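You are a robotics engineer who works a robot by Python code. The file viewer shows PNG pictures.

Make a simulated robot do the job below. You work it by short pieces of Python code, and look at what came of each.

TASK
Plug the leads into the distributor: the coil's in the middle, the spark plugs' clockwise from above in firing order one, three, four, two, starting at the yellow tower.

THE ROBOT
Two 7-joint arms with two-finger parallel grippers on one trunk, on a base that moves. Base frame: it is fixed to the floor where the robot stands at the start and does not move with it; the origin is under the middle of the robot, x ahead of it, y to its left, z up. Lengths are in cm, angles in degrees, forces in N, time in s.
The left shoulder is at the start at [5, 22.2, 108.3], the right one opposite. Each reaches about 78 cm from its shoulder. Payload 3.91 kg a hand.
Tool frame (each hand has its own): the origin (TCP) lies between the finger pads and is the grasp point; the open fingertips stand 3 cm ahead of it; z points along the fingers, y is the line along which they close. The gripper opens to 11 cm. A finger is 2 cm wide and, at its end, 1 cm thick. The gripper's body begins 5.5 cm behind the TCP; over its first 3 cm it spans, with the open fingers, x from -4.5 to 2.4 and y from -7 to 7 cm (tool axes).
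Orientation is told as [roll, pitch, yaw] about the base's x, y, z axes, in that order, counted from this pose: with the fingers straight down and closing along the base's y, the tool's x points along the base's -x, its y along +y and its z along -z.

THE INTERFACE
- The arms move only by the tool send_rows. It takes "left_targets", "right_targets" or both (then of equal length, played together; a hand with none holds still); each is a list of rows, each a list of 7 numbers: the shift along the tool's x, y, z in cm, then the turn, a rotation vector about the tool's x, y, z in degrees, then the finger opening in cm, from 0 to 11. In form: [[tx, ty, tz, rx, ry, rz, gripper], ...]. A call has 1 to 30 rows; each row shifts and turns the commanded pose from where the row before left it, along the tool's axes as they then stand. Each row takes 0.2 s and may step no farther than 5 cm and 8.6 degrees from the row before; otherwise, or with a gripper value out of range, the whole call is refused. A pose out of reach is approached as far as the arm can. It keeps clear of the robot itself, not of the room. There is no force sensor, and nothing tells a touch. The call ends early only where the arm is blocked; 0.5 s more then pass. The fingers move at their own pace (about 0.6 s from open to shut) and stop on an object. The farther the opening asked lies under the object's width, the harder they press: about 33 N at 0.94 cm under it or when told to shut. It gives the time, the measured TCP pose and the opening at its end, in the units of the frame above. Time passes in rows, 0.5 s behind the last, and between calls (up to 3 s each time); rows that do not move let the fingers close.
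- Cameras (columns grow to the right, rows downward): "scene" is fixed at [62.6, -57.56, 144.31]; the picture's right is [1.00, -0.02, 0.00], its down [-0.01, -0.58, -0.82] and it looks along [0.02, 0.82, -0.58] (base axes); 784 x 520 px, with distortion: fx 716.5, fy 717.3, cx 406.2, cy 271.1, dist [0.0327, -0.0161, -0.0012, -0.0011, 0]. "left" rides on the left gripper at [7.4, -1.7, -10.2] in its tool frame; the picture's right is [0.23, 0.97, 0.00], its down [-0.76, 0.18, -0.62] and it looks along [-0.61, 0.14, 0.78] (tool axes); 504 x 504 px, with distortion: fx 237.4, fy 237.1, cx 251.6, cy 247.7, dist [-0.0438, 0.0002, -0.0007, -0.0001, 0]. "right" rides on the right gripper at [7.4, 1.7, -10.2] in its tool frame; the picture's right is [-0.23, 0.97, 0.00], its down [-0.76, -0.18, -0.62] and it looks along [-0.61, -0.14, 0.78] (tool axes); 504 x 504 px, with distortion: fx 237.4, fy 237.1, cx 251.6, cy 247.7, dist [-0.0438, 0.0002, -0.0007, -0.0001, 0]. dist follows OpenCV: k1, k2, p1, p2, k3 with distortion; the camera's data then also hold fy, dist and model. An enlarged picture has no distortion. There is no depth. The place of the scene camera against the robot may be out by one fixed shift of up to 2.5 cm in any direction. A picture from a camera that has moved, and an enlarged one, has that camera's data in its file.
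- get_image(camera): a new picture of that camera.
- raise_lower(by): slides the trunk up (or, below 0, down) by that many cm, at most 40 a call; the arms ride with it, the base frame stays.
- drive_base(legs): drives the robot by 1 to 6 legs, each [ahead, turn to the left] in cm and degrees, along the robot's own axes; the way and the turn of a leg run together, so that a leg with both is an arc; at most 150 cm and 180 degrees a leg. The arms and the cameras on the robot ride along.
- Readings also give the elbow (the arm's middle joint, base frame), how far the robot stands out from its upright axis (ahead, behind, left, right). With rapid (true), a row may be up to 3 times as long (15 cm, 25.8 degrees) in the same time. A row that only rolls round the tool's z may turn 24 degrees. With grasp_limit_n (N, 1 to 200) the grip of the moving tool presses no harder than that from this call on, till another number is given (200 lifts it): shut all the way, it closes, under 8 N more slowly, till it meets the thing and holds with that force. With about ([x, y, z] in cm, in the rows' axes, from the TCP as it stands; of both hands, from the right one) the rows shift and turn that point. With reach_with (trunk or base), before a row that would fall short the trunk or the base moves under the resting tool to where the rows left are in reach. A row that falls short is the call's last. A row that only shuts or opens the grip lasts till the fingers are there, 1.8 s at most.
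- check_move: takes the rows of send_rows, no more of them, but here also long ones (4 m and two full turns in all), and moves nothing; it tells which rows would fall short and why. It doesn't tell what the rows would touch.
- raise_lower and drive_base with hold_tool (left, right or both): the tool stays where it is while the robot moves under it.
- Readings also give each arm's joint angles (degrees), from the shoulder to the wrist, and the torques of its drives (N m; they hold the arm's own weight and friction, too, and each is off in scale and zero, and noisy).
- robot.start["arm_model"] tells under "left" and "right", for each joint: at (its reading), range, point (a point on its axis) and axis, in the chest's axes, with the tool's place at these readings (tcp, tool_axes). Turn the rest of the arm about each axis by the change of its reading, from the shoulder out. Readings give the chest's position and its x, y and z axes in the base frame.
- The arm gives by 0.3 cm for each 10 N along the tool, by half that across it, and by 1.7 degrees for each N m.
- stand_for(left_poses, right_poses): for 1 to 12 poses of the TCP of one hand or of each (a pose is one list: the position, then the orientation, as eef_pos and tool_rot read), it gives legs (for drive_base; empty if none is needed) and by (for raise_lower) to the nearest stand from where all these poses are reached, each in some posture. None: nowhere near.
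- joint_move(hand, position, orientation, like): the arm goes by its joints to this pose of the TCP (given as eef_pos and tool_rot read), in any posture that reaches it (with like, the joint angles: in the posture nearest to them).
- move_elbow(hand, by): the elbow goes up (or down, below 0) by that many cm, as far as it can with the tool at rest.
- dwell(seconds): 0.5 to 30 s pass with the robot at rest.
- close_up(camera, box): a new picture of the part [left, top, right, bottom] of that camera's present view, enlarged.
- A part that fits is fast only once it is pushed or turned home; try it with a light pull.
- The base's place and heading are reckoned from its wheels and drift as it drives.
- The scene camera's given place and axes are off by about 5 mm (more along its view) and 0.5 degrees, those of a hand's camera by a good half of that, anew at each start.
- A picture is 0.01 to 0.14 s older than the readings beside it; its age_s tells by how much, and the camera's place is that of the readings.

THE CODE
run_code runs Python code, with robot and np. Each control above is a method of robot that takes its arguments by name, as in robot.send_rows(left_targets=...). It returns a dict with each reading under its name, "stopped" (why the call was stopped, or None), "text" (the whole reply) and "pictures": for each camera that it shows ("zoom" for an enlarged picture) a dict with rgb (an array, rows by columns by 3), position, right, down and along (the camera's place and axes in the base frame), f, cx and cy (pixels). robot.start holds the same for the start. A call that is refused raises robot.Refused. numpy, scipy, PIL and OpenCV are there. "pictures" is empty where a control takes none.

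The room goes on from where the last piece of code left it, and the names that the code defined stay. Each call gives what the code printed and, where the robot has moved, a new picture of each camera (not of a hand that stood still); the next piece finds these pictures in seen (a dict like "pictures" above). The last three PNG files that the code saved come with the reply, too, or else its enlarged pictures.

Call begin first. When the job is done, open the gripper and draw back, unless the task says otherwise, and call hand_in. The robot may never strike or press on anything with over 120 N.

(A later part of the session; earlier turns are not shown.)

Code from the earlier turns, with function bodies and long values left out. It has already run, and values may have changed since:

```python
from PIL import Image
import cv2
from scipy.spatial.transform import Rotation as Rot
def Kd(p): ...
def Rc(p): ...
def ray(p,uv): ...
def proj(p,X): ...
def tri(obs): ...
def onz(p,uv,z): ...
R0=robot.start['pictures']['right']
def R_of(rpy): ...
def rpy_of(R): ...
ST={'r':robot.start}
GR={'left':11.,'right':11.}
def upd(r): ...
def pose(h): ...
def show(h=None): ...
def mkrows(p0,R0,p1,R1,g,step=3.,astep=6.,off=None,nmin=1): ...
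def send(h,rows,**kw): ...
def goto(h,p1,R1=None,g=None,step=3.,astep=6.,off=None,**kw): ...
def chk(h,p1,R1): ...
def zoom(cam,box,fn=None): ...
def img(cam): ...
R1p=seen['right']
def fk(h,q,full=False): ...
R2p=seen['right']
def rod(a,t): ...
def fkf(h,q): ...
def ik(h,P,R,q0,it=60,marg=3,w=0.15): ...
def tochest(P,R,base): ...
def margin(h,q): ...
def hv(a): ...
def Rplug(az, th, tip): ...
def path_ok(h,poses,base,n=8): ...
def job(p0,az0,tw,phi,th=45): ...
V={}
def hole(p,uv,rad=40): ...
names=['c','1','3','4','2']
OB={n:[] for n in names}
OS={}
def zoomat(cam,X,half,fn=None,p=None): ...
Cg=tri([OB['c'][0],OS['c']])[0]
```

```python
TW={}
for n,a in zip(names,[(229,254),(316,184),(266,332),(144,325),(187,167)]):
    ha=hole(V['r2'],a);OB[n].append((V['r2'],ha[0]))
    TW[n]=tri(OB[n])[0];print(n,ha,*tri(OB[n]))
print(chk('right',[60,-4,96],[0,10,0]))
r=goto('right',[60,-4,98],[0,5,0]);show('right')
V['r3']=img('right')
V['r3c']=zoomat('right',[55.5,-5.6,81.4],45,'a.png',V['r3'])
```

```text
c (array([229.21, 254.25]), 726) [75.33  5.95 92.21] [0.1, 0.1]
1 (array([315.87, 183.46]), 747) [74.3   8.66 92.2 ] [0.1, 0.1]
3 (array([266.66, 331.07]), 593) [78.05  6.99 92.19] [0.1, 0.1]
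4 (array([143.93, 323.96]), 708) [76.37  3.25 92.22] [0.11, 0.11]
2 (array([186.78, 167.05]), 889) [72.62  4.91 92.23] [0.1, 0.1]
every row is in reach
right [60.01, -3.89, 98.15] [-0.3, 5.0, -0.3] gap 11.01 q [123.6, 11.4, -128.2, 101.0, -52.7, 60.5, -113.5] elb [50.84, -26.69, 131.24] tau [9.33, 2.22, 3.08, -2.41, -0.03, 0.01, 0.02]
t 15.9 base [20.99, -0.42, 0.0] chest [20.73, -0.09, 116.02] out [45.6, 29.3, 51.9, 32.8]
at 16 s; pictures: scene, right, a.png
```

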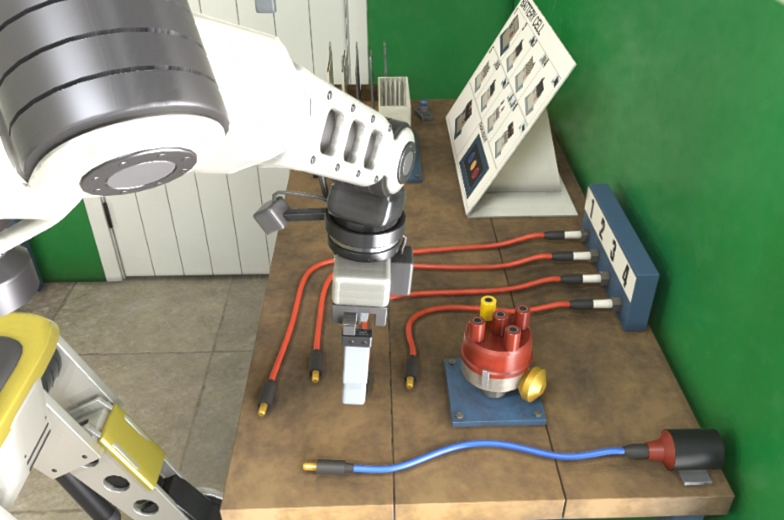

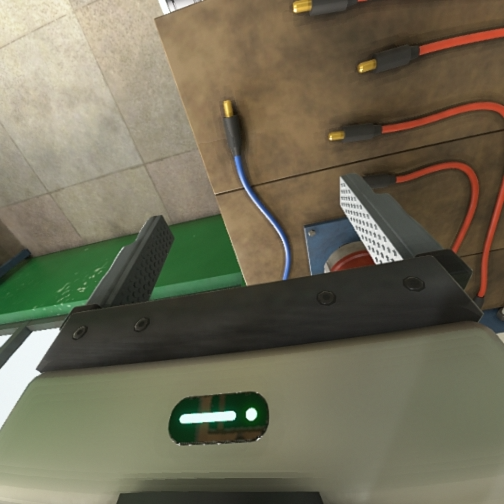

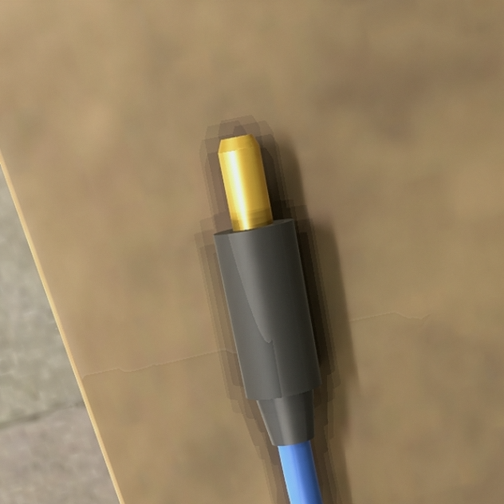

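```python
for n,a,b in [('tip',(236,138),(56,203)),('base',(253,228),(68,238)),('sh',(283,394),(87,311)),('end',(294,442),(92,334))]:
    print(n,*tri([(V['r3c'],a),(V['r1p'],b)]))
print('gap-edge',tri([(V['r3'],(214.5,195)),(V['r1p'],(61,439)),(V['r2f'],(137,102))]))
def grip(h,g,n=1,**kw):
    GR[h]=g;return send(h,[[0,0,0,0,0,0,g]]*n,**kw)
F={}
F[11]=zoom('right',[130,140,380,270],'a.png')
grip('right',4.0,3);show('right')
F[4]=zoom('right',[200,150,310,260],'b.png')
grip('right',1.6,3);show('right')
F[1.6]=zoom('right',[200,150,310,260],'c.png')
p,R=pose('right')
for g in F:
    print(g,[proj(F[g],p+R@np.array([x,s*g/2,3])).round() for s in(-1,1) for x in (1,-1)])
```

```text
tip [53.61 -5.45 81.55] [0.08, 0.08]
base [55.03 -5.5  81.51] [0.01, 0.01]
sh [58.02 -5.77 81.38] [0.03, 0.03]
end [59.   -5.84 81.38] [0.09, 0.09]
gap-edge (array([ 63.13, -10.02,  80.34]), [0.05, 0.09, 0.09])
right [60.0, -3.9, 98.13] [-0.3, 5.1, -0.3] gap 4.03 q [123.6, 11.4, -128.3, 101.1, -52.7, 60.5, -113.5] elb [50.84, -26.69, 131.24] tau [9.49, 1.87, 3.31, -2.51, 0.07, -0.03, -0.01]
t 17.0 base [20.99, -0.42, 0.0] chest [20.72, -0.08, 116.02] out [45.6, 29.3, 51.9, 32.8]
right [60.0, -3.9, 98.14] [-0.3, 5.1, -0.3] gap 1.61 q [123.6, 11.4, -128.3, 101.1, -52.7, 60.5, -113.5] elb [50.84, -26.69, 131.24] tau [9.48, 1.84, 3.29, -2.37, 0.07, -0.06, -0.01]
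t 18.0 base [20.99, -0.42, 0.0] chest [20.72, -0.08, 116.02] out [45.6, 29.3, 51.9, 32.8]
11 [array([ 73., 273.]), array([ 99., 322.]), array([424., 199.]), array([423., 259.])]
4 [array([ 81., 248.]), array([124., 367.]), array([374., 186.]), array([394., 315.])]
1.6 [array([166., 230.]), array([203., 352.]), array([283., 206.]), array([311., 331.])]
at 18 s; pictures: scene, right, a.png, b.png, c.png
```

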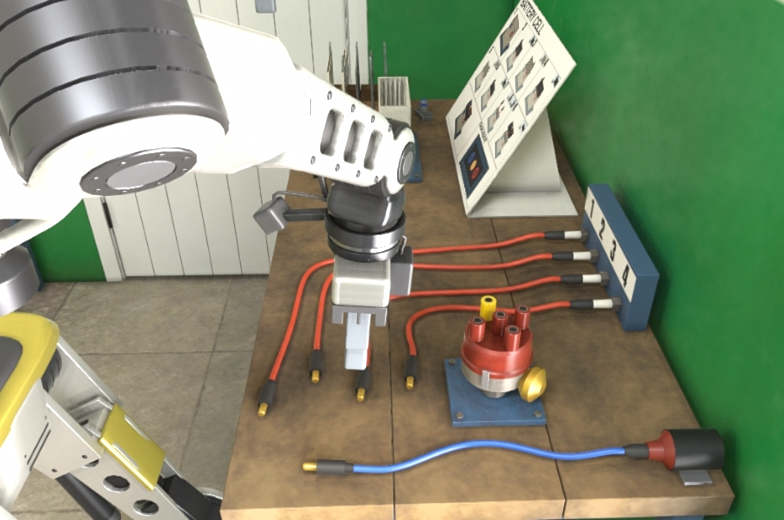

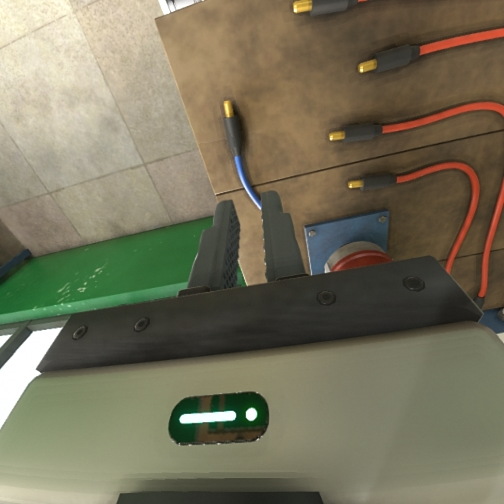

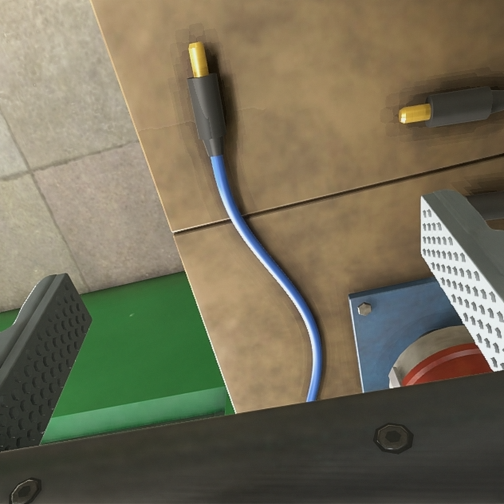

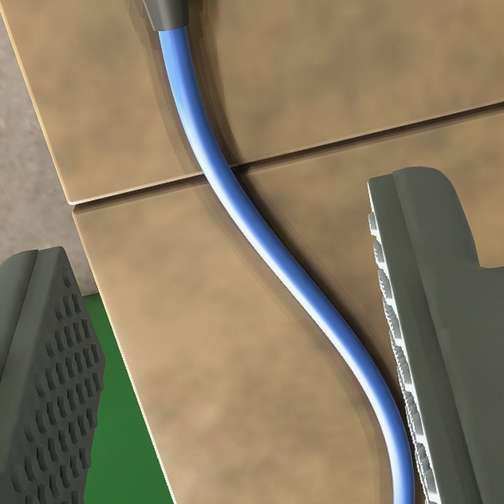

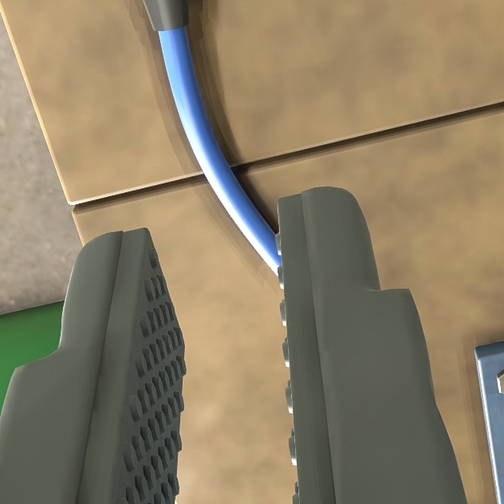

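```python
CORN=np.array([-1,0,3.])
def cpose(Pc,R): return np.array(Pc,float)-R@CORN
def corner(h):
    p,R=pose(h);return p+R@CORN
Rg=Rplug(176,42,0);print(rpy_of(Rg))
Pc=np.array([57.02,-5.55,80.6])
print(chk('right',cpose(Pc+[0,0,6],Rg),Rg));print(chk('right',cpose(Pc,Rg),Rg))
```

```text
[ 0. 42. -4.]
every row is in reach
every row is in reach
at 18 s; pictures: scene
```

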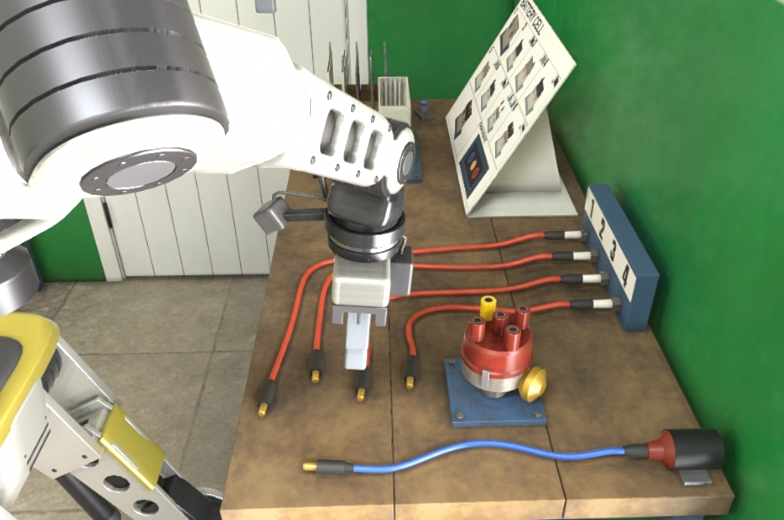

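```python
Ri=Rplug(180,42,90);print(rpy_of(Ri))
Pi=TW['c']+[0.7,0,2+5]
print(chk('right',cpose(Pi,Ri),Ri))
r=goto('right',cpose(Pi,Ri),Ri,off=CORN);show('right');print(corner('right'))
V['r4']=zoomat('right',TW['c']+[0,0,1],75,'a.png')
```

```text
[ -0. -48.  -0.]
every row is in reach
right [73.15, 6.17, 100.28] [0.2, -48.1, -0.2] gap 1.61 q [119.4, -8.1, -128.1, 91.3, -113.1, 57.1, -67.2] elb [51.59, -16.36, 129.29] tau [9.92, 3.8, 3.01, -3.06, -0.64, 0.09, -0.08]
t 20.4 base [20.99, -0.42, 0.0] chest [20.71, -0.09, 116.1] out [55.3, 29.3, 51.9, 29.3]
[76.05  6.17 99.02]
at 20 s; pictures: scene, right, a.png
```

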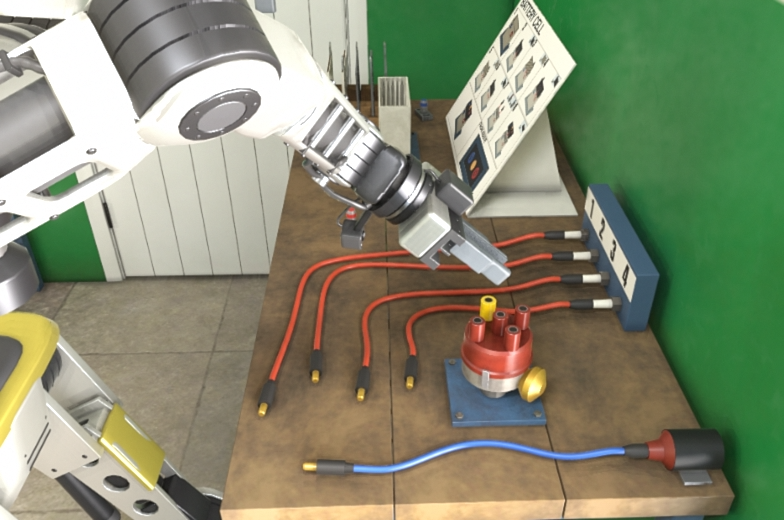

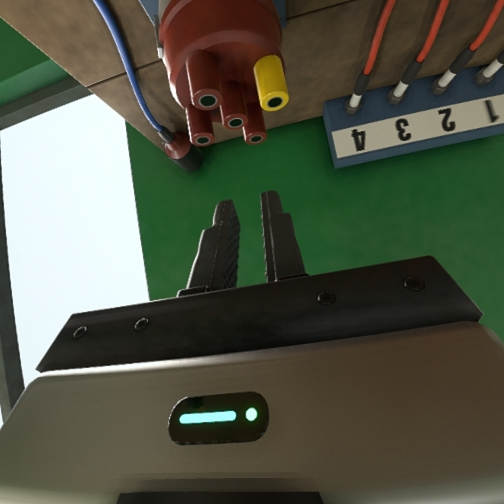

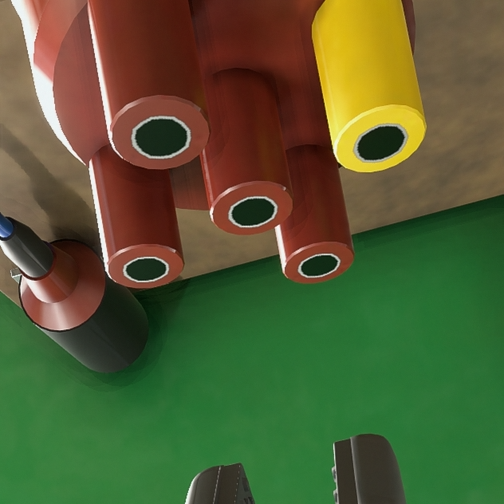

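```python
def addview(cam,key,OBd,fn=None,half=70):
    p=zoomat(cam,TW['c'],half,fn);V[key]=p
    for n in names:
        uv=proj(p,TW[n])
        try:
            # find nearest dark disc
            im=p['rgb'].astype(int);mx=cv2.blur(im[:,:,0].astype(np.uint8),(5,5)).astype(int)
            yy,xx=np.mgrid[:im.shape[0],:im.shape[1]]
            cost=mx+1.5*np.hypot(xx-uv[0],yy-uv[1]);v,u=np.unravel_index(cost.argmin(),cost.shape)
            c,a=hole(p,(u,v))
        except Exception as e: print(n,e);continue
        ok=a<4000 and np.linalg.norm(c-uv)<35
        print(key,n,uv.round(),c.round(1),a,ok)
        if ok: OBd[n].append((p,c))
addview('right','r4',OB)
for key,phi,th,fn in [('r5',230,50,'a.png'),('r6',150,50,'b.png')]:
    Ri=Rplug(phi,th,90);P=cpose(TW['c']+[0,0,7],Ri);t=chk('right',P,Ri);print(t)
    if 'every' in t:
        goto('right',P,Ri,off=CORN);addview('right',key,OB,fn)
P=[76,4,102];Ri=R_of([0,0,0]);t=chk('right',P,Ri);print(t)
if 'every' in t:
    goto('right',P,Ri);addview('right','r7',OB,'c.png')
```

```text
r4 c [255. 261.] [263.3 258.6] 978 True
r4 1 [391. 187.] [398.9 185.5] 1315 True
r4 3 [328. 317.] [333.6 315.6] 626 True
r4 4 [142. 322.] [149.7 319.8] 759 True
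r4 2 [155. 182.] [165.8 179.5] 1682 True
every row is in reach
r5 c [253. 260.] [247.4 261.2] 882 True
r5 1 [374. 273.] [367.6 274. ] 747 True
r5 3 [218. 340.] [213.7 341. ] 583 True
r5 4 [116. 245.] [112.1 246.7] 1055 True
r5 2 [300. 151.] [292.7 153.3] 1479 True
every row is in reach
r6 c [252. 259.] [238.  247.1] 217053 False
r6 1 [323. 151.] [333.8 149.5] 1560 True
r6 3 [367. 286.] [374.  285.5] 761 True
r6 4 [199. 340.] [233.1 251.7] 197428 False
r6 2 [117. 227.] [232.9 252.1] 199231 False
every row is in reach
r7 c [248. 258.] [250.9 264.9] 1119 True
r7 1 [359. 185.] [362.  192.2] 1316 True
r7 3 [306. 355.] [308.  360.9] 901 True
r7 4 [147. 325.] [150.4 330.7] 960 True
r7 2 [181. 146.] [184.2 153.2] 1401 True
at 28 s; pictures: scene, right, a.png, b.png, c.png
```

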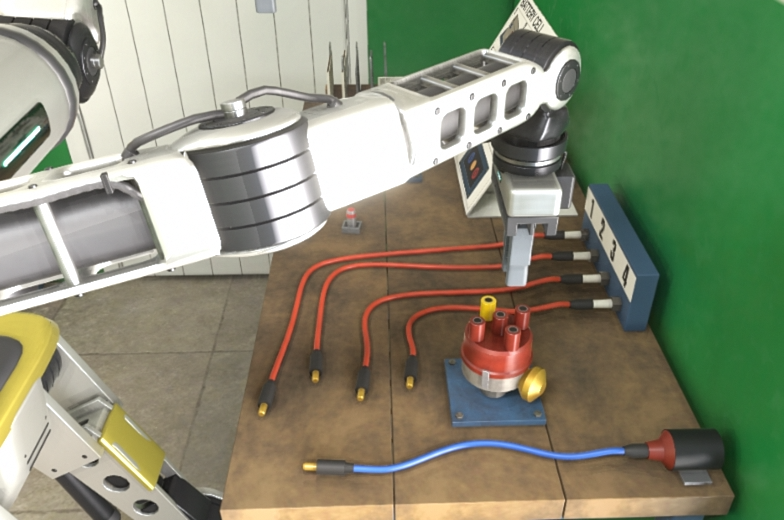

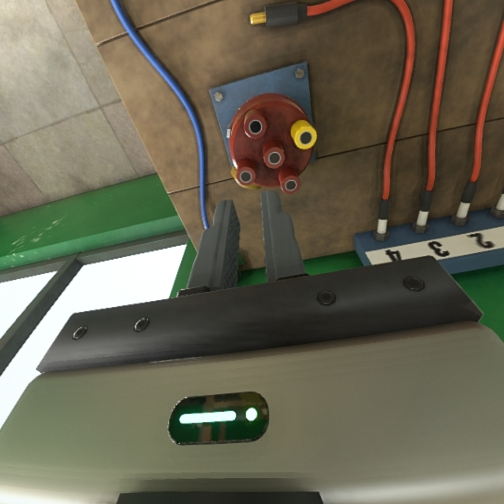

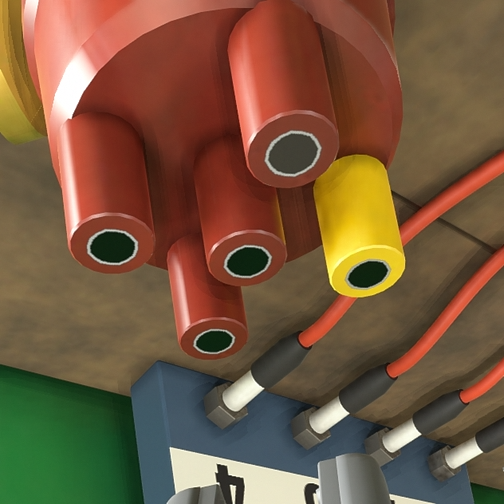

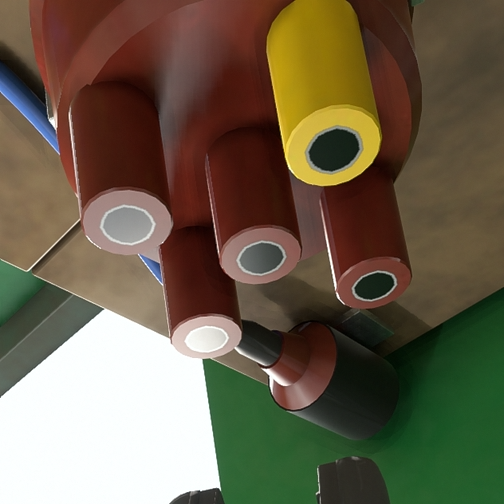

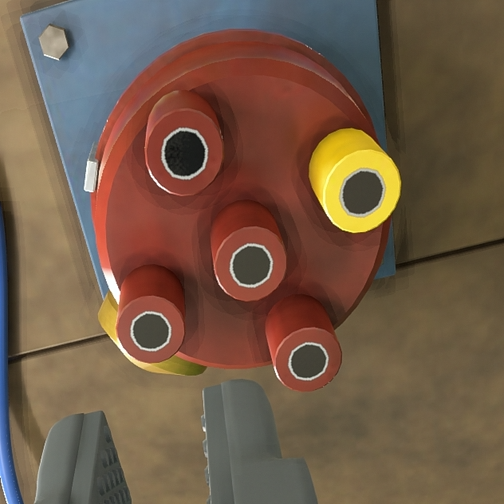

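```python
from scipy.optimize import least_squares
for n,uv in [('c',(261,257.5)),('4',(207,338.5)),('2',(127.5,224))]: OB[n].append((V['r6'],np.array(uv)))
def corr(p,x):
    R=Rc(p);q=dict(p);R2=R@Rot.from_rotvec(np.radians(x[3:6])).as_matrix()
    q['position']=np.array(p['position'])+R@x[:3];q['right'],q['down'],q['along']=R2.T;return q
def towers(x):
    c=x[:3];return {'c':c,**{n:c+x[3]*hv(x[4]-90*i) for i,n in enumerate(['1','3','4','2'])}}
def resid(x,OBd):
    T=towers(x[6:]);out=[]
    for n in names:
        for p,uv in OBd[n]:
            q=corr(p,x);d=np.linalg.norm(T[n]-q['position'])
            out+=list((proj(q,T[n])-uv)*d/p['f']/0.04)
    return np.r_[out,x[:3]/0.25,x[3:6]/0.25]
s=least_squares(resid,np.r_[np.zeros(6),TW['c'],2.9,111],args=(OB,))
print(s.x,np.sqrt(np.mean(s.fun[:-6]**2))*0.04)
print((s.fun[:12]*0.04).reshape(-1,2))
CAL={'right':s.x[:6].copy(),'left':np.zeros(6)};TW=towers(s.x[6:]);print(TW)
p,R=np.array([60.0,-3.9,98.14]),R_of([-0.3,5.1,-0.3])
for g in F:
    print(g,[proj(corr(F[g],CAL['right']),p+R@np.array([x,s_*g/2,3])).round() for s_ in(-1,1) for x in (1,-1)])
for n,a,b in [('tip',(236,138),(56,203)),('base',(253,228),(68,238)),('sh',(283,394),(87,311)),('end',(294,442),(92,334))]:
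    print(n,*tri([(corr(V['r3c'],CAL['right']),a),(corr(V['r1p'],CAL['right']),b)]))
for n in names:
    o,v=ray(*OS[n]);d=TW[n]-o;print(n,(d-v*(d@v)))
```

```text
[ -0.24  -0.05   0.13  -0.27   0.45   0.81  75.58   6.02  92.19   2.89 110.56] 0.04588604265410847
[[ 0.03 -0.05]
 [-0.02  0.09]
 [-0.05  0.04]
 [-0.    0.01]
 [ 0.03 -0.06]
 [ 0.02 -0.02]]
{'c': array([75.58,  6.02, 92.19]), '1': array([74.57,  8.73, 92.19]), '3': array([78.29,  7.03, 92.19]), '4': array([76.6 ,  3.31, 92.19]), '2': array([72.87,  5.  , 92.19])}
11 [array([ 74., 274.]), array([101., 323.]), array([428., 195.]), array([427., 255.])]
4 [array([ 86., 247.]), array([130., 366.]), array([381., 181.]), array([403., 310.])]
1.6 [array([172., 227.]), array([210., 350.]), array([290., 201.]), array([319., 327.])]
tip [53.72 -5.32 80.71] [0.04, 0.04]
base [55.18 -5.36 80.75] [0.11, 0.11]
sh [58.22 -5.63 80.76] [0.1, 0.1]
end [59.2  -5.71 80.79] [0.04, 0.04]
c [ 0.72 -0.5  -0.45]
1 [ 0.76 -0.49 -0.47]
3 [ 0.69 -0.51 -0.44]
4 [ 0.68 -0.5  -0.42]
2 [ 0.76 -0.49 -0.45]
at 28 s; pictures: none, as the robot has not moved
```

```python
Rg=Rplug(176,42,0)
Pc=np.array([57.15,-5.5,80.3])
goto('right',[62,-5,102],[0,15,0],g=3.6)
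print(chk('right',cpose(Pc+[0,0,4.5],Rg),Rg))
goto('right',cpose(Pc+[0,0,10],Rg),Rg,off=CORN)
goto('right',cpose(Pc+[0,0,4.5],Rg),Rg,off=CORN,step=2);show('right');print(corner('right'))
V['g1']=zoomat('right',Pc+[0,0,2],60,'a.png')
V['g1s']=zoomat('scene',Pc+[0,0,2],55,'b.png')
```

```text
every row is in reach
right [58.34, -5.61, 87.66] [0.1, 41.9, -3.7] gap 3.64 q [82.1, 15.2, -105.2, 71.0, -56.1, 93.7, -124.0] elb [54.62, -27.99, 111.0] tau [10.78, -0.65, 3.81, -0.66, 0.6, 0.17, 0.04]
t 32.0 base [20.99, -0.42, 0.0] chest [20.74, -0.08, 115.75] out [56.2, 29.3, 51.8, 35.2]
[57.08 -5.52 84.76]
at 32 s; pictures: scene, right, a.png, b.png
```

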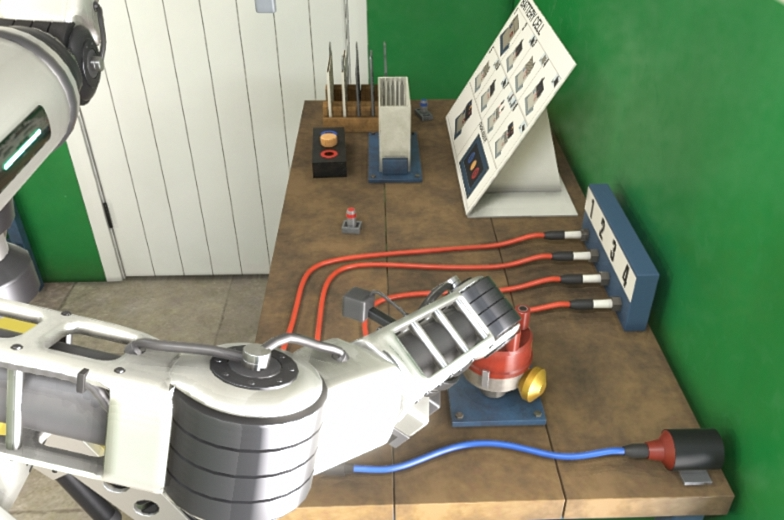

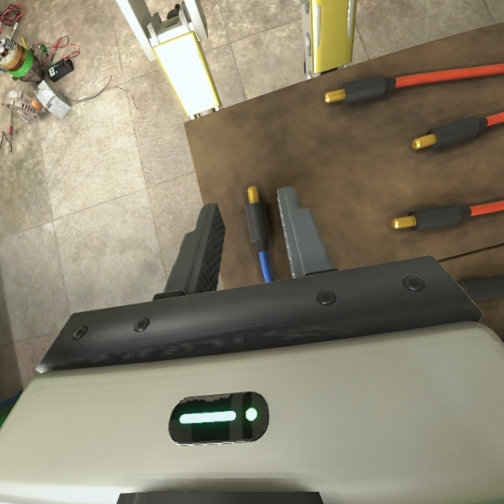

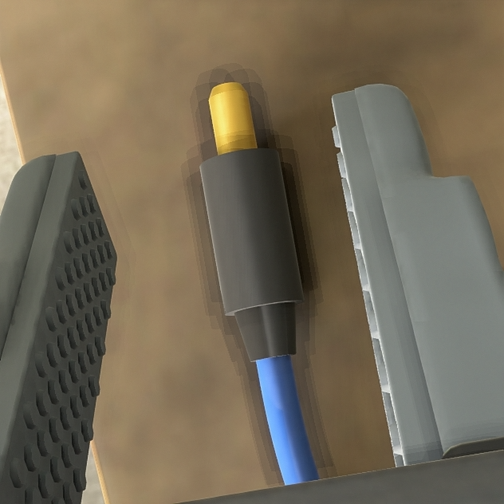

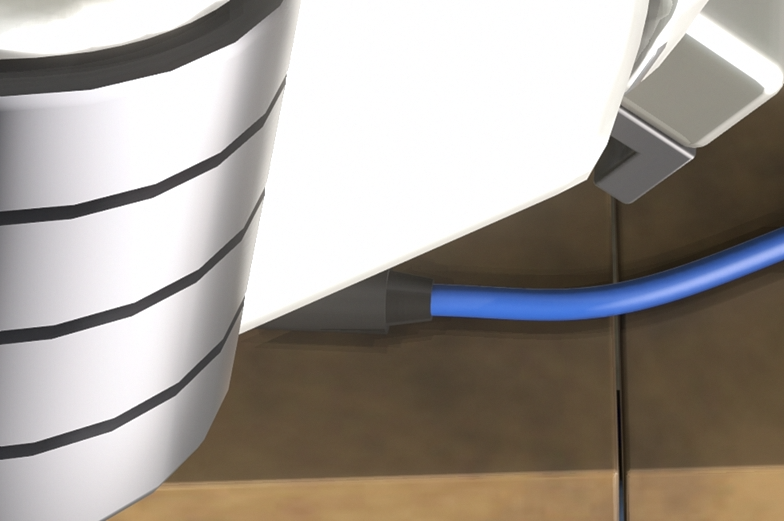

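```python
for cal in (np.zeros(6),CAL['right']):
    for n,a,b,c in [('tip',(236,138),(56,203),(227,88)),('base',(253,228),(68,238),(240.5,158)),('sh',(283,394),(87,311),(263.5,306)),('end',(294,442),(92,334),(273,356.5))]:
        print(n,*tri([(corr(V['r3c'],cal),a),(corr(V['r1p'],cal),b),(corr(V['g1'],cal),c)]))
    q=corr(V['g1'],cal)
    for z in (80.8,81.1,81.4):
        print(z,'dia',np.linalg.norm(onz(q,(225,313),z)-onz(q,(302,299),z)),'len',np.linalg.norm(onz(q,(240.5,158),z)-onz(q,(263.5,306),z)),onz(q,(240.5,158),z))
```

```text
tip [53.67 -5.4  81.44] [0.09, 0.15, 0.19]
base [55.09 -5.45 81.46] [0.07, 0.09, 0.16]
sh [58.05 -5.69 81.5 ] [0.07, 0.07, 0.11]
end [59.02 -5.75 81.52] [0.09, 0.14, 0.13]
80.8 dia 1.5480271356171096 len 2.992284063799388 [55.04 -5.38 80.8 ]
81.1 dia 1.5240143051783748 len 2.9458680752192574 [55.12 -5.36 81.1 ]
81.4 dia 1.5000014747396393 len 2.8994520866391196 [55.2  -5.34 81.4 ]
tip [53.71 -5.32 80.78] [0.04, 0.06, 0.05]
base [55.15 -5.39 80.76] [0.11, 0.13, 0.08]
sh [58.16 -5.67 80.76] [0.11, 0.13, 0.13]
end [59.15 -5.75 80.77] [0.07, 0.07, 0.11]
80.8 dia 1.5382925412963522 len 2.969562809480735 [55.11 -5.44 80.8 ]
81.1 dia 1.514324521394333 len 2.923294275630889 [55.18 -5.42 81.1 ]
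81.4 dia 1.4903565014923115 len 2.877025741781043 [55.25 -5.4  81.4 ]
at 32 s; pictures: none, as the robot has not moved
```

```python
def shift(h,d,step=1.0,n0=0,**kw):
    p,R=pose(h);d=np.array(d,float);n=max(1,int(np.ceil(np.linalg.norm(d)/step-1e-6)))
    row=list(map(float,R.T@d/n))+[0,0,0,GR[h]]
    return send(h,[row]*n+[[0,0,0,0,0,0,GR[h]]]*n0,**kw)
def tau(h): return np.array(ST['r'][h+'_joint torques'])
Rg=Rplug(175,42,0)
goto('right',cpose([57.1,-5.4,81.5],Rg),Rg,off=CORN,step=1);print(corner('right'),tau('right'))
for i in range(6):
    c0=corner('right');shift('right',[0,0,-0.2]);c1=corner('right');print(c1,c1-c0,ST['r']['right_tool_rot'],tau('right'))
    if c0[2]-c1[2]<0.08: break
V['g2']=zoomat('right',[56.6,-5.5,81.5],55,'a.png')
```

```text
[57.11 -5.38 81.5 ] [10.72 -1.31  3.53 -0.58  0.59  0.19 -0.1 ]
[57.21 -5.28 81.39] [ 0.1   0.1  -0.11] [0.1, 41.7, -4.9] [10.62 -1.06  3.54 -0.51  0.62  0.24 -0.07]
[57.24 -5.4  81.15] [ 0.03 -0.12 -0.24] [0.2, 41.7, -4.8] [10.65 -1.1   3.78 -0.51  0.63  0.22 -0.06]
[57.23 -5.43 81.  ] [-0.01 -0.03 -0.15] [0.2, 41.7, -4.8] [10.73 -1.09  3.6  -0.59  0.65  0.2  -0.06]
[57.09 -5.39 80.78] [-0.14  0.03 -0.22] [0.1, 41.7, -4.8] [10.68  0.3   3.59 -0.28  0.6   0.22  0.05]
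[57.18 -5.4  80.56] [ 0.09 -0.01 -0.22] [0.1, 41.7, -4.8] [10.69 -1.25  3.61 -0.6   0.63  0.21 -0.06]
[57.21 -5.5  80.37] [ 0.03 -0.1  -0.19] [0.1, 41.7, -4.9] [10.63 -1.24  3.58 -0.54  0.65  0.22 -0.06]
at 36 s; pictures: scene, right, a.png
```

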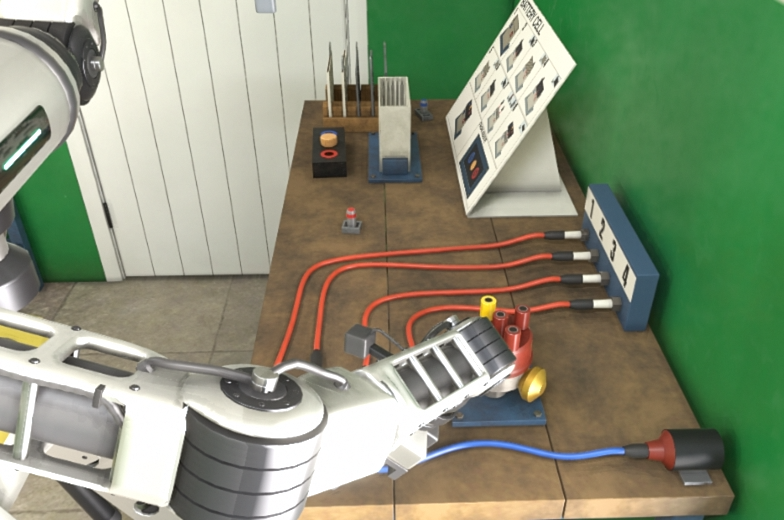

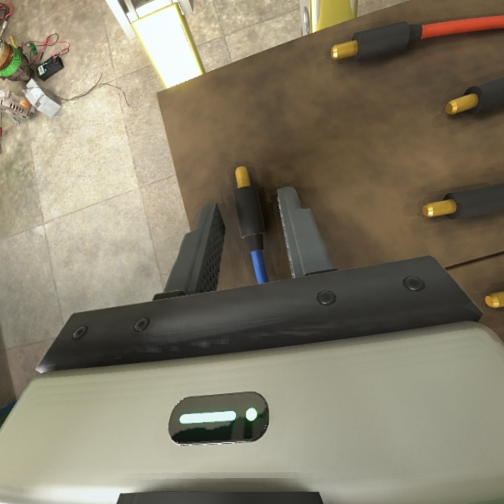

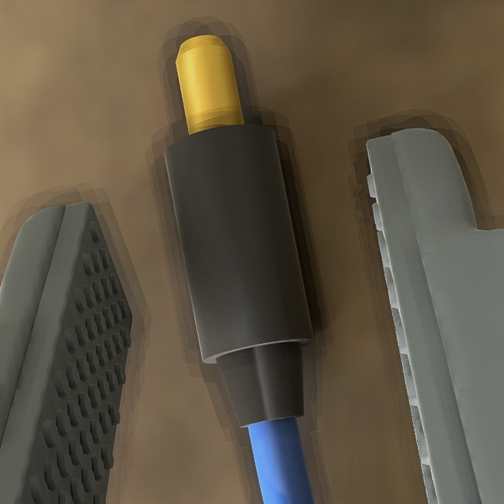

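```python
t0=tau('right')
for i in range(5):
    c0=corner('right');shift('right',[0,0,-0.15]);c1=corner('right');print(c1,c1-c0,ST['r']['right_tool_rot'],tau('right'))
    if t0[0]-tau('right')[0]>1.3: break
V['g3']=zoomat('right',[56.6,-5.5,81.5],55,'a.png')
```

```text
[57.08 -5.43 80.26] [-0.13  0.07 -0.11] [0.1, 41.7, -4.9] [10.55 -1.35  3.71 -0.54  0.62  0.23 -0.07]
[57.19 -5.53 80.09] [ 0.11 -0.1  -0.17] [0.1, 41.7, -4.9] [10.78 -1.07  3.56 -0.61  0.62  0.22 -0.04]
[57.09 -5.31 80.05] [-0.1   0.21 -0.04] [0.0, 41.7, -4.9] [10.04 -1.16  3.24 -0.68  0.32 -0.01 -0.15]
[57.08 -5.3  80.06] [-0.01  0.01  0.  ] [0.0, 41.9, -4.8] [ 9.49 -2.33  3.29 -0.76  0.16 -0.53 -0.05]
[57.09 -5.3  80.06] [0.01 0.   0.  ] [0.0, 41.9, -4.8] [ 8.46 -1.48  2.57 -0.98 -0.61 -0.85 -0.19]
at 39 s; pictures: scene, right, a.png
```

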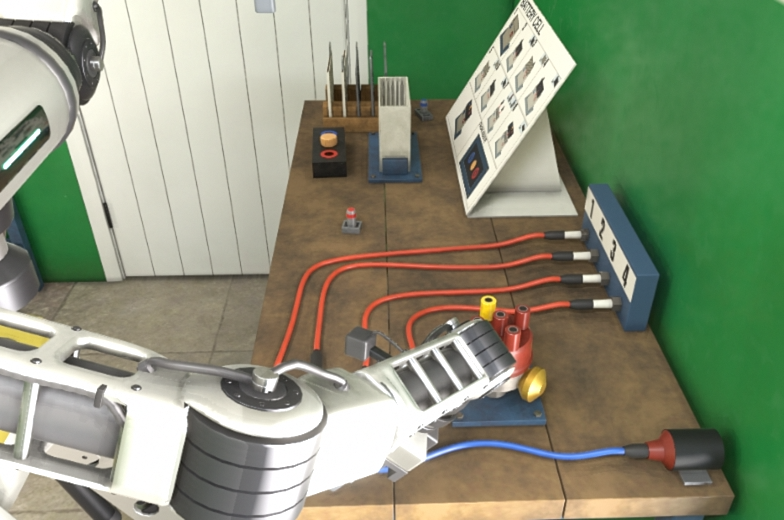

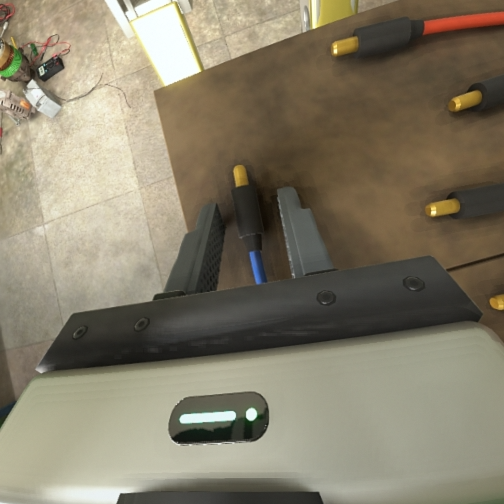

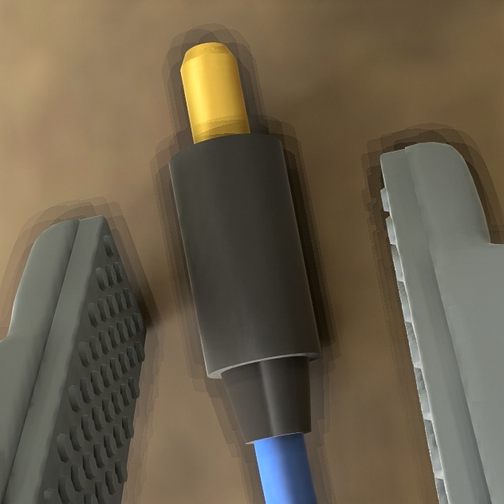

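```python
shift('right',[0,-0.1,0.42]);print(corner('right'),tau('right'))
grip('right',2.0,2);grip('right',0.0,3);show('right');print(corner('right'))
V['g4']=zoomat('right',[56.6,-5.5,81.5],55,'a.png')
shift('right',[0.3,0,3.0]);show('right');print(corner('right'))
V['g5']=zoomat('right',[56.9,-5.5,84.5],55,'b.png')
```

```text
[57.14 -5.38 79.95] [10.94 -0.22  3.5  -0.23  0.56  0.2   0.03]
right [58.38, -5.5, 82.86] [0.2, 41.8, -4.8] gap 1.44 q [76.7, 13.3, -106.5, 65.6, -59.0, 90.9, -127.2] elb [54.28, -27.1, 108.45] tau [10.94, -0.8, 3.79, -0.33, 0.66, 0.26, -0.05]
t 41.1 base [20.99, -0.42, 0.0] chest [20.72, 0.01, 115.71] out [56.1, 29.3, 51.8, 34.3]
[57.13 -5.38 79.96]
right [58.75, -5.77, 86.03] [0.2, 41.8, -4.8] gap 1.44 q [79.6, 14.7, -104.9, 68.5, -57.7, 93.1, -124.9] elb [54.34, -27.89, 109.85] tau [11.02, -1.12, 3.87, -0.45, 0.8, 0.32, -0.09]
t 42.3 base [20.99, -0.42, 0.0] chest [20.72, 0.01, 115.71] out [56.5, 29.3, 51.8, 34.9]
[57.5  -5.65 83.13]
at 42 s; pictures: scene, right, a.png, b.png
```

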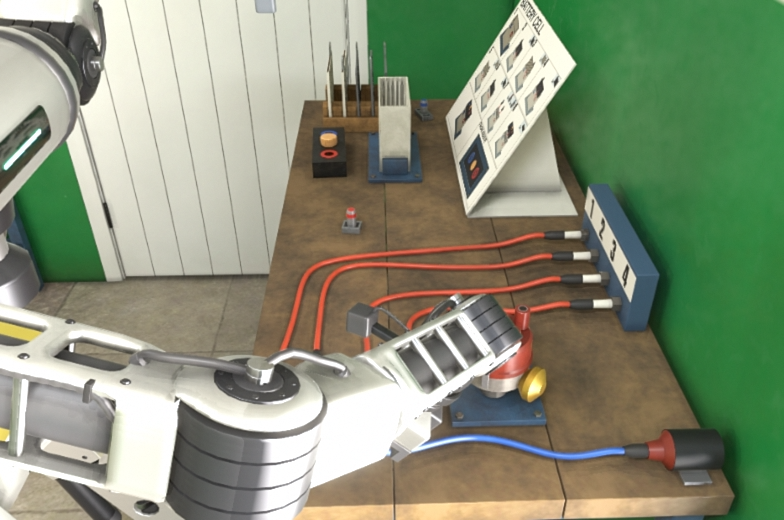

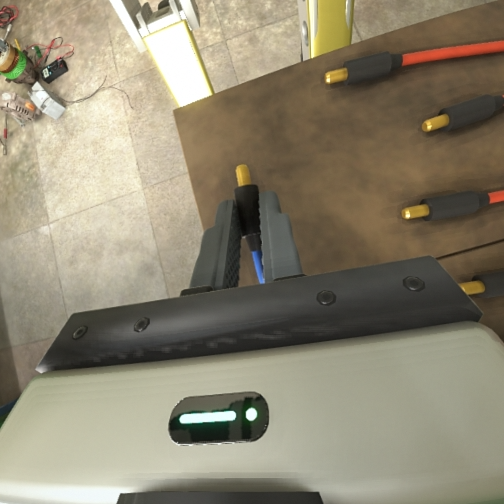

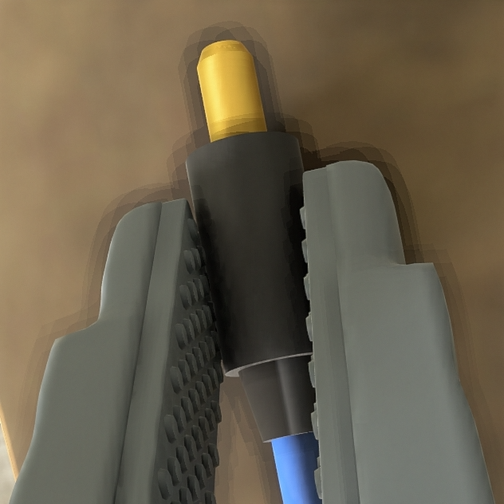

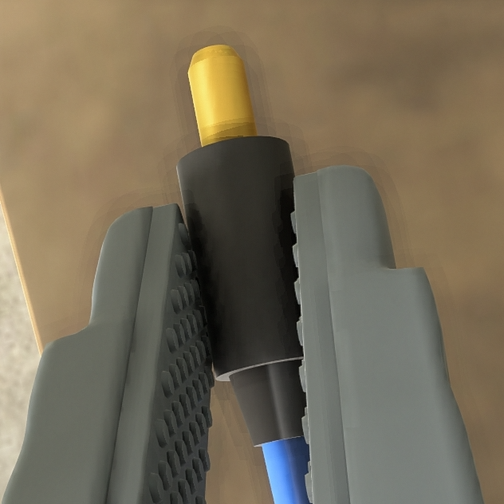

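```python
def via(h,pts,step=2.0,astep=5.):
    p,R=pose(h);rows=[]
    for Pc_,R_ in pts:
        P=cpose(Pc_,R_);rows+=mkrows(p,R,P,R_,GR[h],step,astep,CORN);p,R=P,R_
    return rows
def chkrows(h,rows):
    if len(rows)>30: return 'long: '+robot.check_move(**{h+'_targets':rows[:30]})['text']
    return robot.check_move(**{h+'_targets':rows})['text']
rows=via('right',[([60,-5.5,90],Rplug(176,42,15)),([65,-3,96],Rplug(178,42,50))])
print(chkrows('right',rows));send('right',rows);show('right')
V['g6']=zoom('right',[195,145,305,255],'a.png')
```

```text
every row is in reach
right [63.58, -2.85, 98.78] [0.0, -8.0, -2.3] gap 1.44 q [104.8, 18.9, -104.8, 101.1, -86.0, 76.7, -96.8] elb [53.44, -30.11, 123.32] tau [10.47, 1.26, 4.42, -1.37, -0.37, -0.08, 0.0]
t 45.4 base [20.99, -0.42, 0.0] chest [20.74, -0.08, 116.6] out [46.5, 29.3, 52.0, 35.9]
at 45 s; pictures: scene, right, a.png
```

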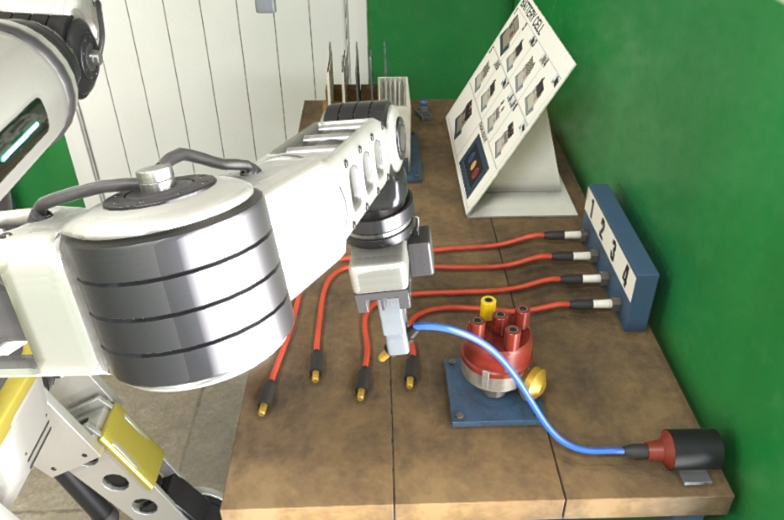

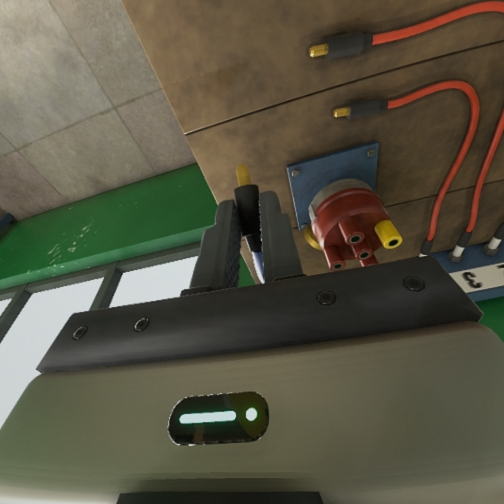

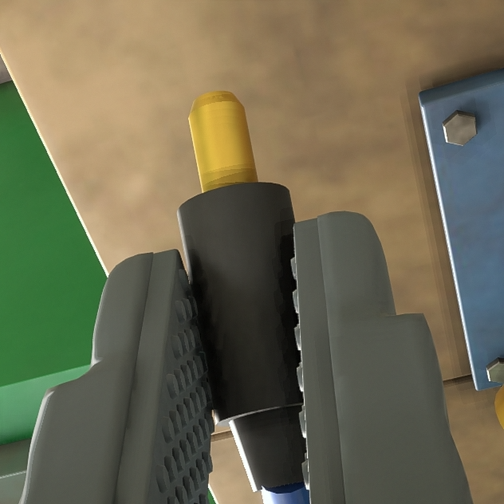

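```python
rows=via('right',[([71,1.5,98],Rplug(180,42,72)),([76.2,6.1,97.6],Rplug(180,42,90))],step=1.5,astep=4)
print(chkrows('right',rows));send('right',rows);show('right');print(corner('right'))
V['h1']=zoomat('right',TW['c']+[0,0,2.5],55,'a.png')
SOFF=np.array([0.72,-0.5,-0.45])
V['h1s']=zoomat('scene',TW['c']+[0,0,3.5]-SOFF,44,'b.png')
```

```text
every row is in reach
right [73.11, 6.27, 98.69] [-0.1, -47.9, 0.0] gap 1.44 q [104.0, -0.9, -114.7, 90.1, -126.4, 70.4, -74.7] elb [54.96, -19.89, 122.92] tau [10.71, 2.57, 4.36, -1.78, -1.09, 0.09, -0.06]
t 48.2 base [20.99, -0.42, 0.0] chest [20.73, -0.07, 116.61] out [55.4, 29.3, 52.1, 29.3]
[76.01  6.26 97.42]
at 48 s; pictures: scene, right, a.png, b.png
```

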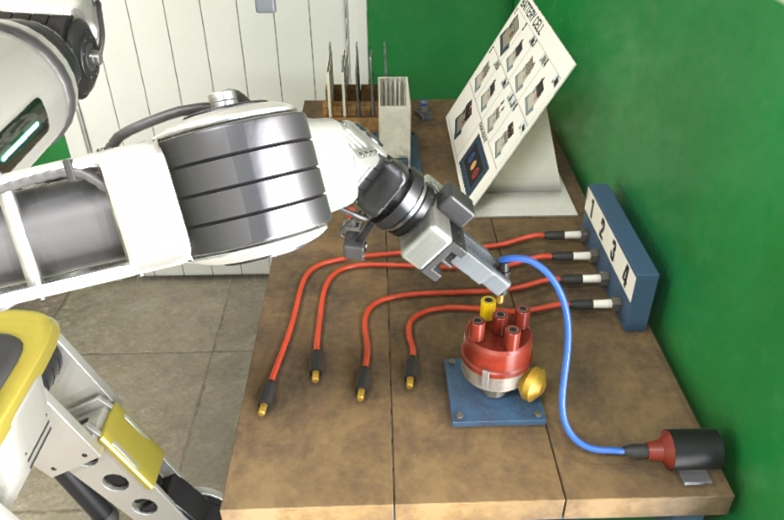

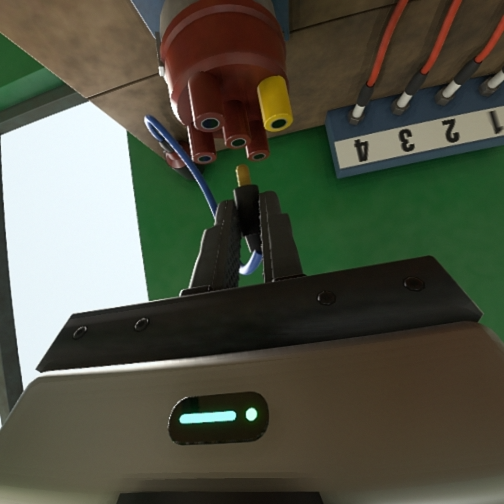

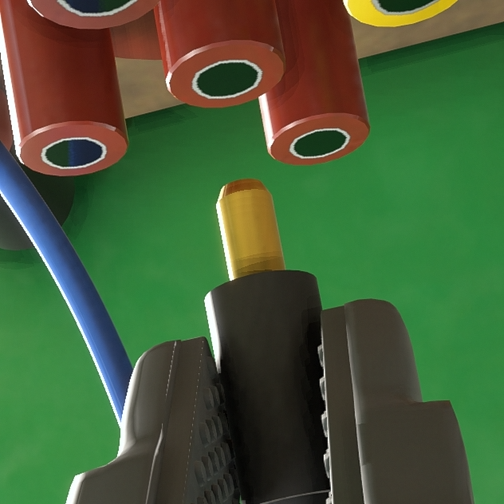

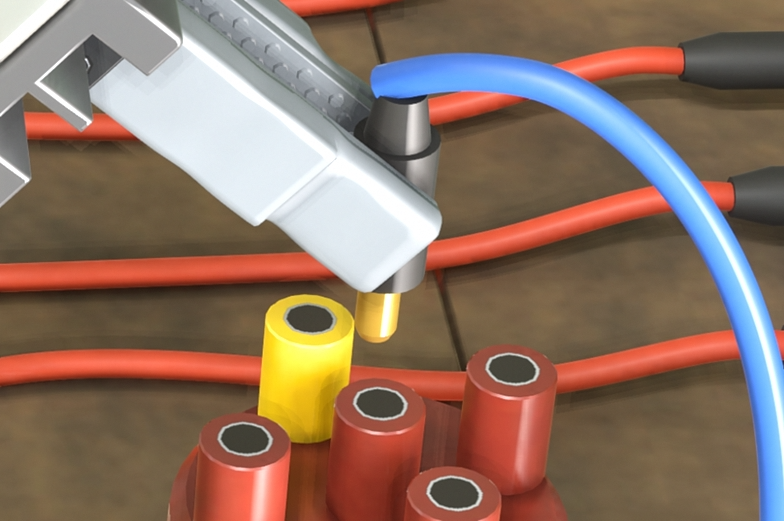

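```python
def anchor(p,X,uv):
    # shift the camera sideways so that X projects on uv
    o,v=ray(p,uv);d=np.array(X)-o;q=dict(p);q['position']=o+(d-v*(d@v));return q
def scn(p):
    q=dict(p);q['position']=np.array(p['position'])+SOFF;return q
def plugpts(tip,a):
    a=np.array(a,float);a/=np.linalg.norm(a);e1=np.cross(a,[0.3,1,0.2]);e1/=np.linalg.norm(e1);e2=np.cross(a,e1)
    t=np.linspace(0,2*np.pi,40)[:,None];c=np.cos(t)*e1+np.sin(t)*e2
    ring=lambda s,r:np.array(tip)-a*s+r*c
    return [np.vstack([ring(0,.26),ring(.22,.38),ring(1.5,.38)]),np.vstack([ring(1.5,.75),ring(4.5,.75)]),np.vstack([ring(4.5,.55),ring(5.5,.42)])]
def overlay(p,tip,a,fn,extra=()):
    im=np.ascontiguousarray(p['rgb']).copy()
    for P in plugpts(tip,a):
        hl=cv2.convexHull((proj(p,P)*16).astype(np.int32));cv2.polylines(im,[hl],True,(0,255,255),1,cv2.LINE_AA,4)
    for X in extra:
        u=proj(p,X);cv2.drawMarker(im,(int(round(u[0])),int(round(u[1]))),(255,0,255),cv2.MARKER_CROSS,10,1)
    Image.fromarray(im).save(fn)
T=TW['c']
ph=corr(V['h1'],CAL['right']);ps=scn(V['h1s'])
hh=hole(V['h1'],(228,78))[0];hs=hole(V['h1s'],(380,403))[0];print(hh,proj(ph,T),hs,proj(ps,T))
ph=anchor(ph,T,hh);ps=anchor(ps,T,hs)
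tip,e=tri([(ph,(242.5,184)),(ps,(376,335))]);print(tip-T,e)
top,e=tri([(ph,(277,500)),(ps,(398,135))]);print(top-T,e)
overlay(ph,tip,[0,0,-1],'a.png',[T]);overlay(ps,tip,[0,0,-1],'b.png',[T])
```

```text
[226.71  78.88] [225.14  81.71] [379.79 403.16] [379.88 402.72]
[-0.21 -0.02  1.67] [0.02, 0.02]
[-0.21 -0.25  6.31] [0.22, 0.22]
at 48 s; pictures: a.png, b.png
```

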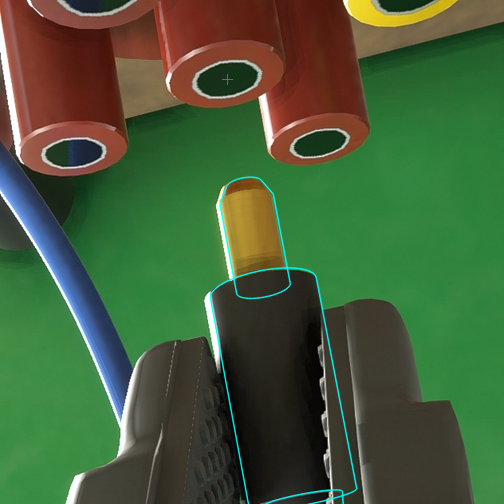

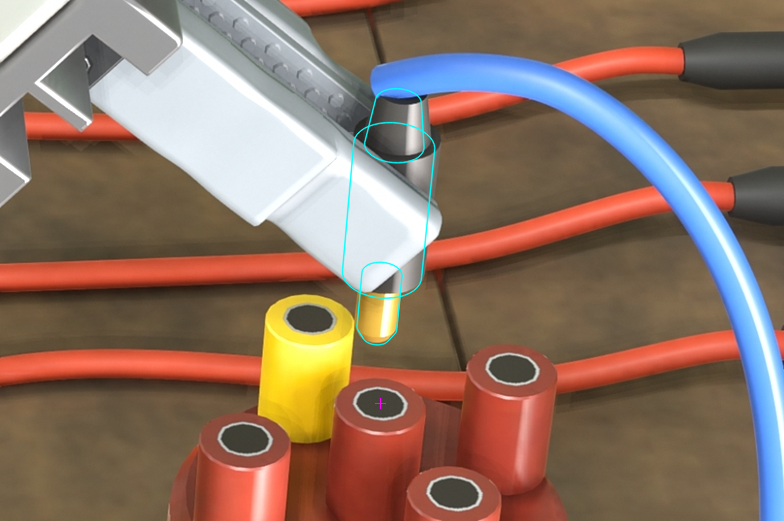

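```python
p,R=pose('right');TIPT=R.T@(tip-p);AX=R.T@np.array([0,0,-1.]);print(TIPT,AX)
def tipw(h):
    p,R=pose(h);return p+R@TIPT
shift('right',[0.21,0.04,-1.27],step=0.5);print(tipw('right')-T,tau('right'))
V['h2']=zoomat('right',T+[0,0,1],42,None)
V['h2s']=zoomat('scene',T+[0,0,2]-SOFF,44,None)
overlay(corr(V['h2'],CAL['right']),tipw('right'),[0,0,-1],'c.png',[T])
Image.fromarray(V['h2']['rgb']).save('a.png');Image.fromarray(V['h2s']['rgb']).save('b.png')
```

```text
[ 2.07 -0.26  4.92] [0.74 0.   0.67]
[ 0.13 -0.05  0.41] [10.71  1.36  3.99 -1.86 -1.13  0.14 -0.01]
at 49 s; pictures: scene, right, c.png, a.png, b.png
```

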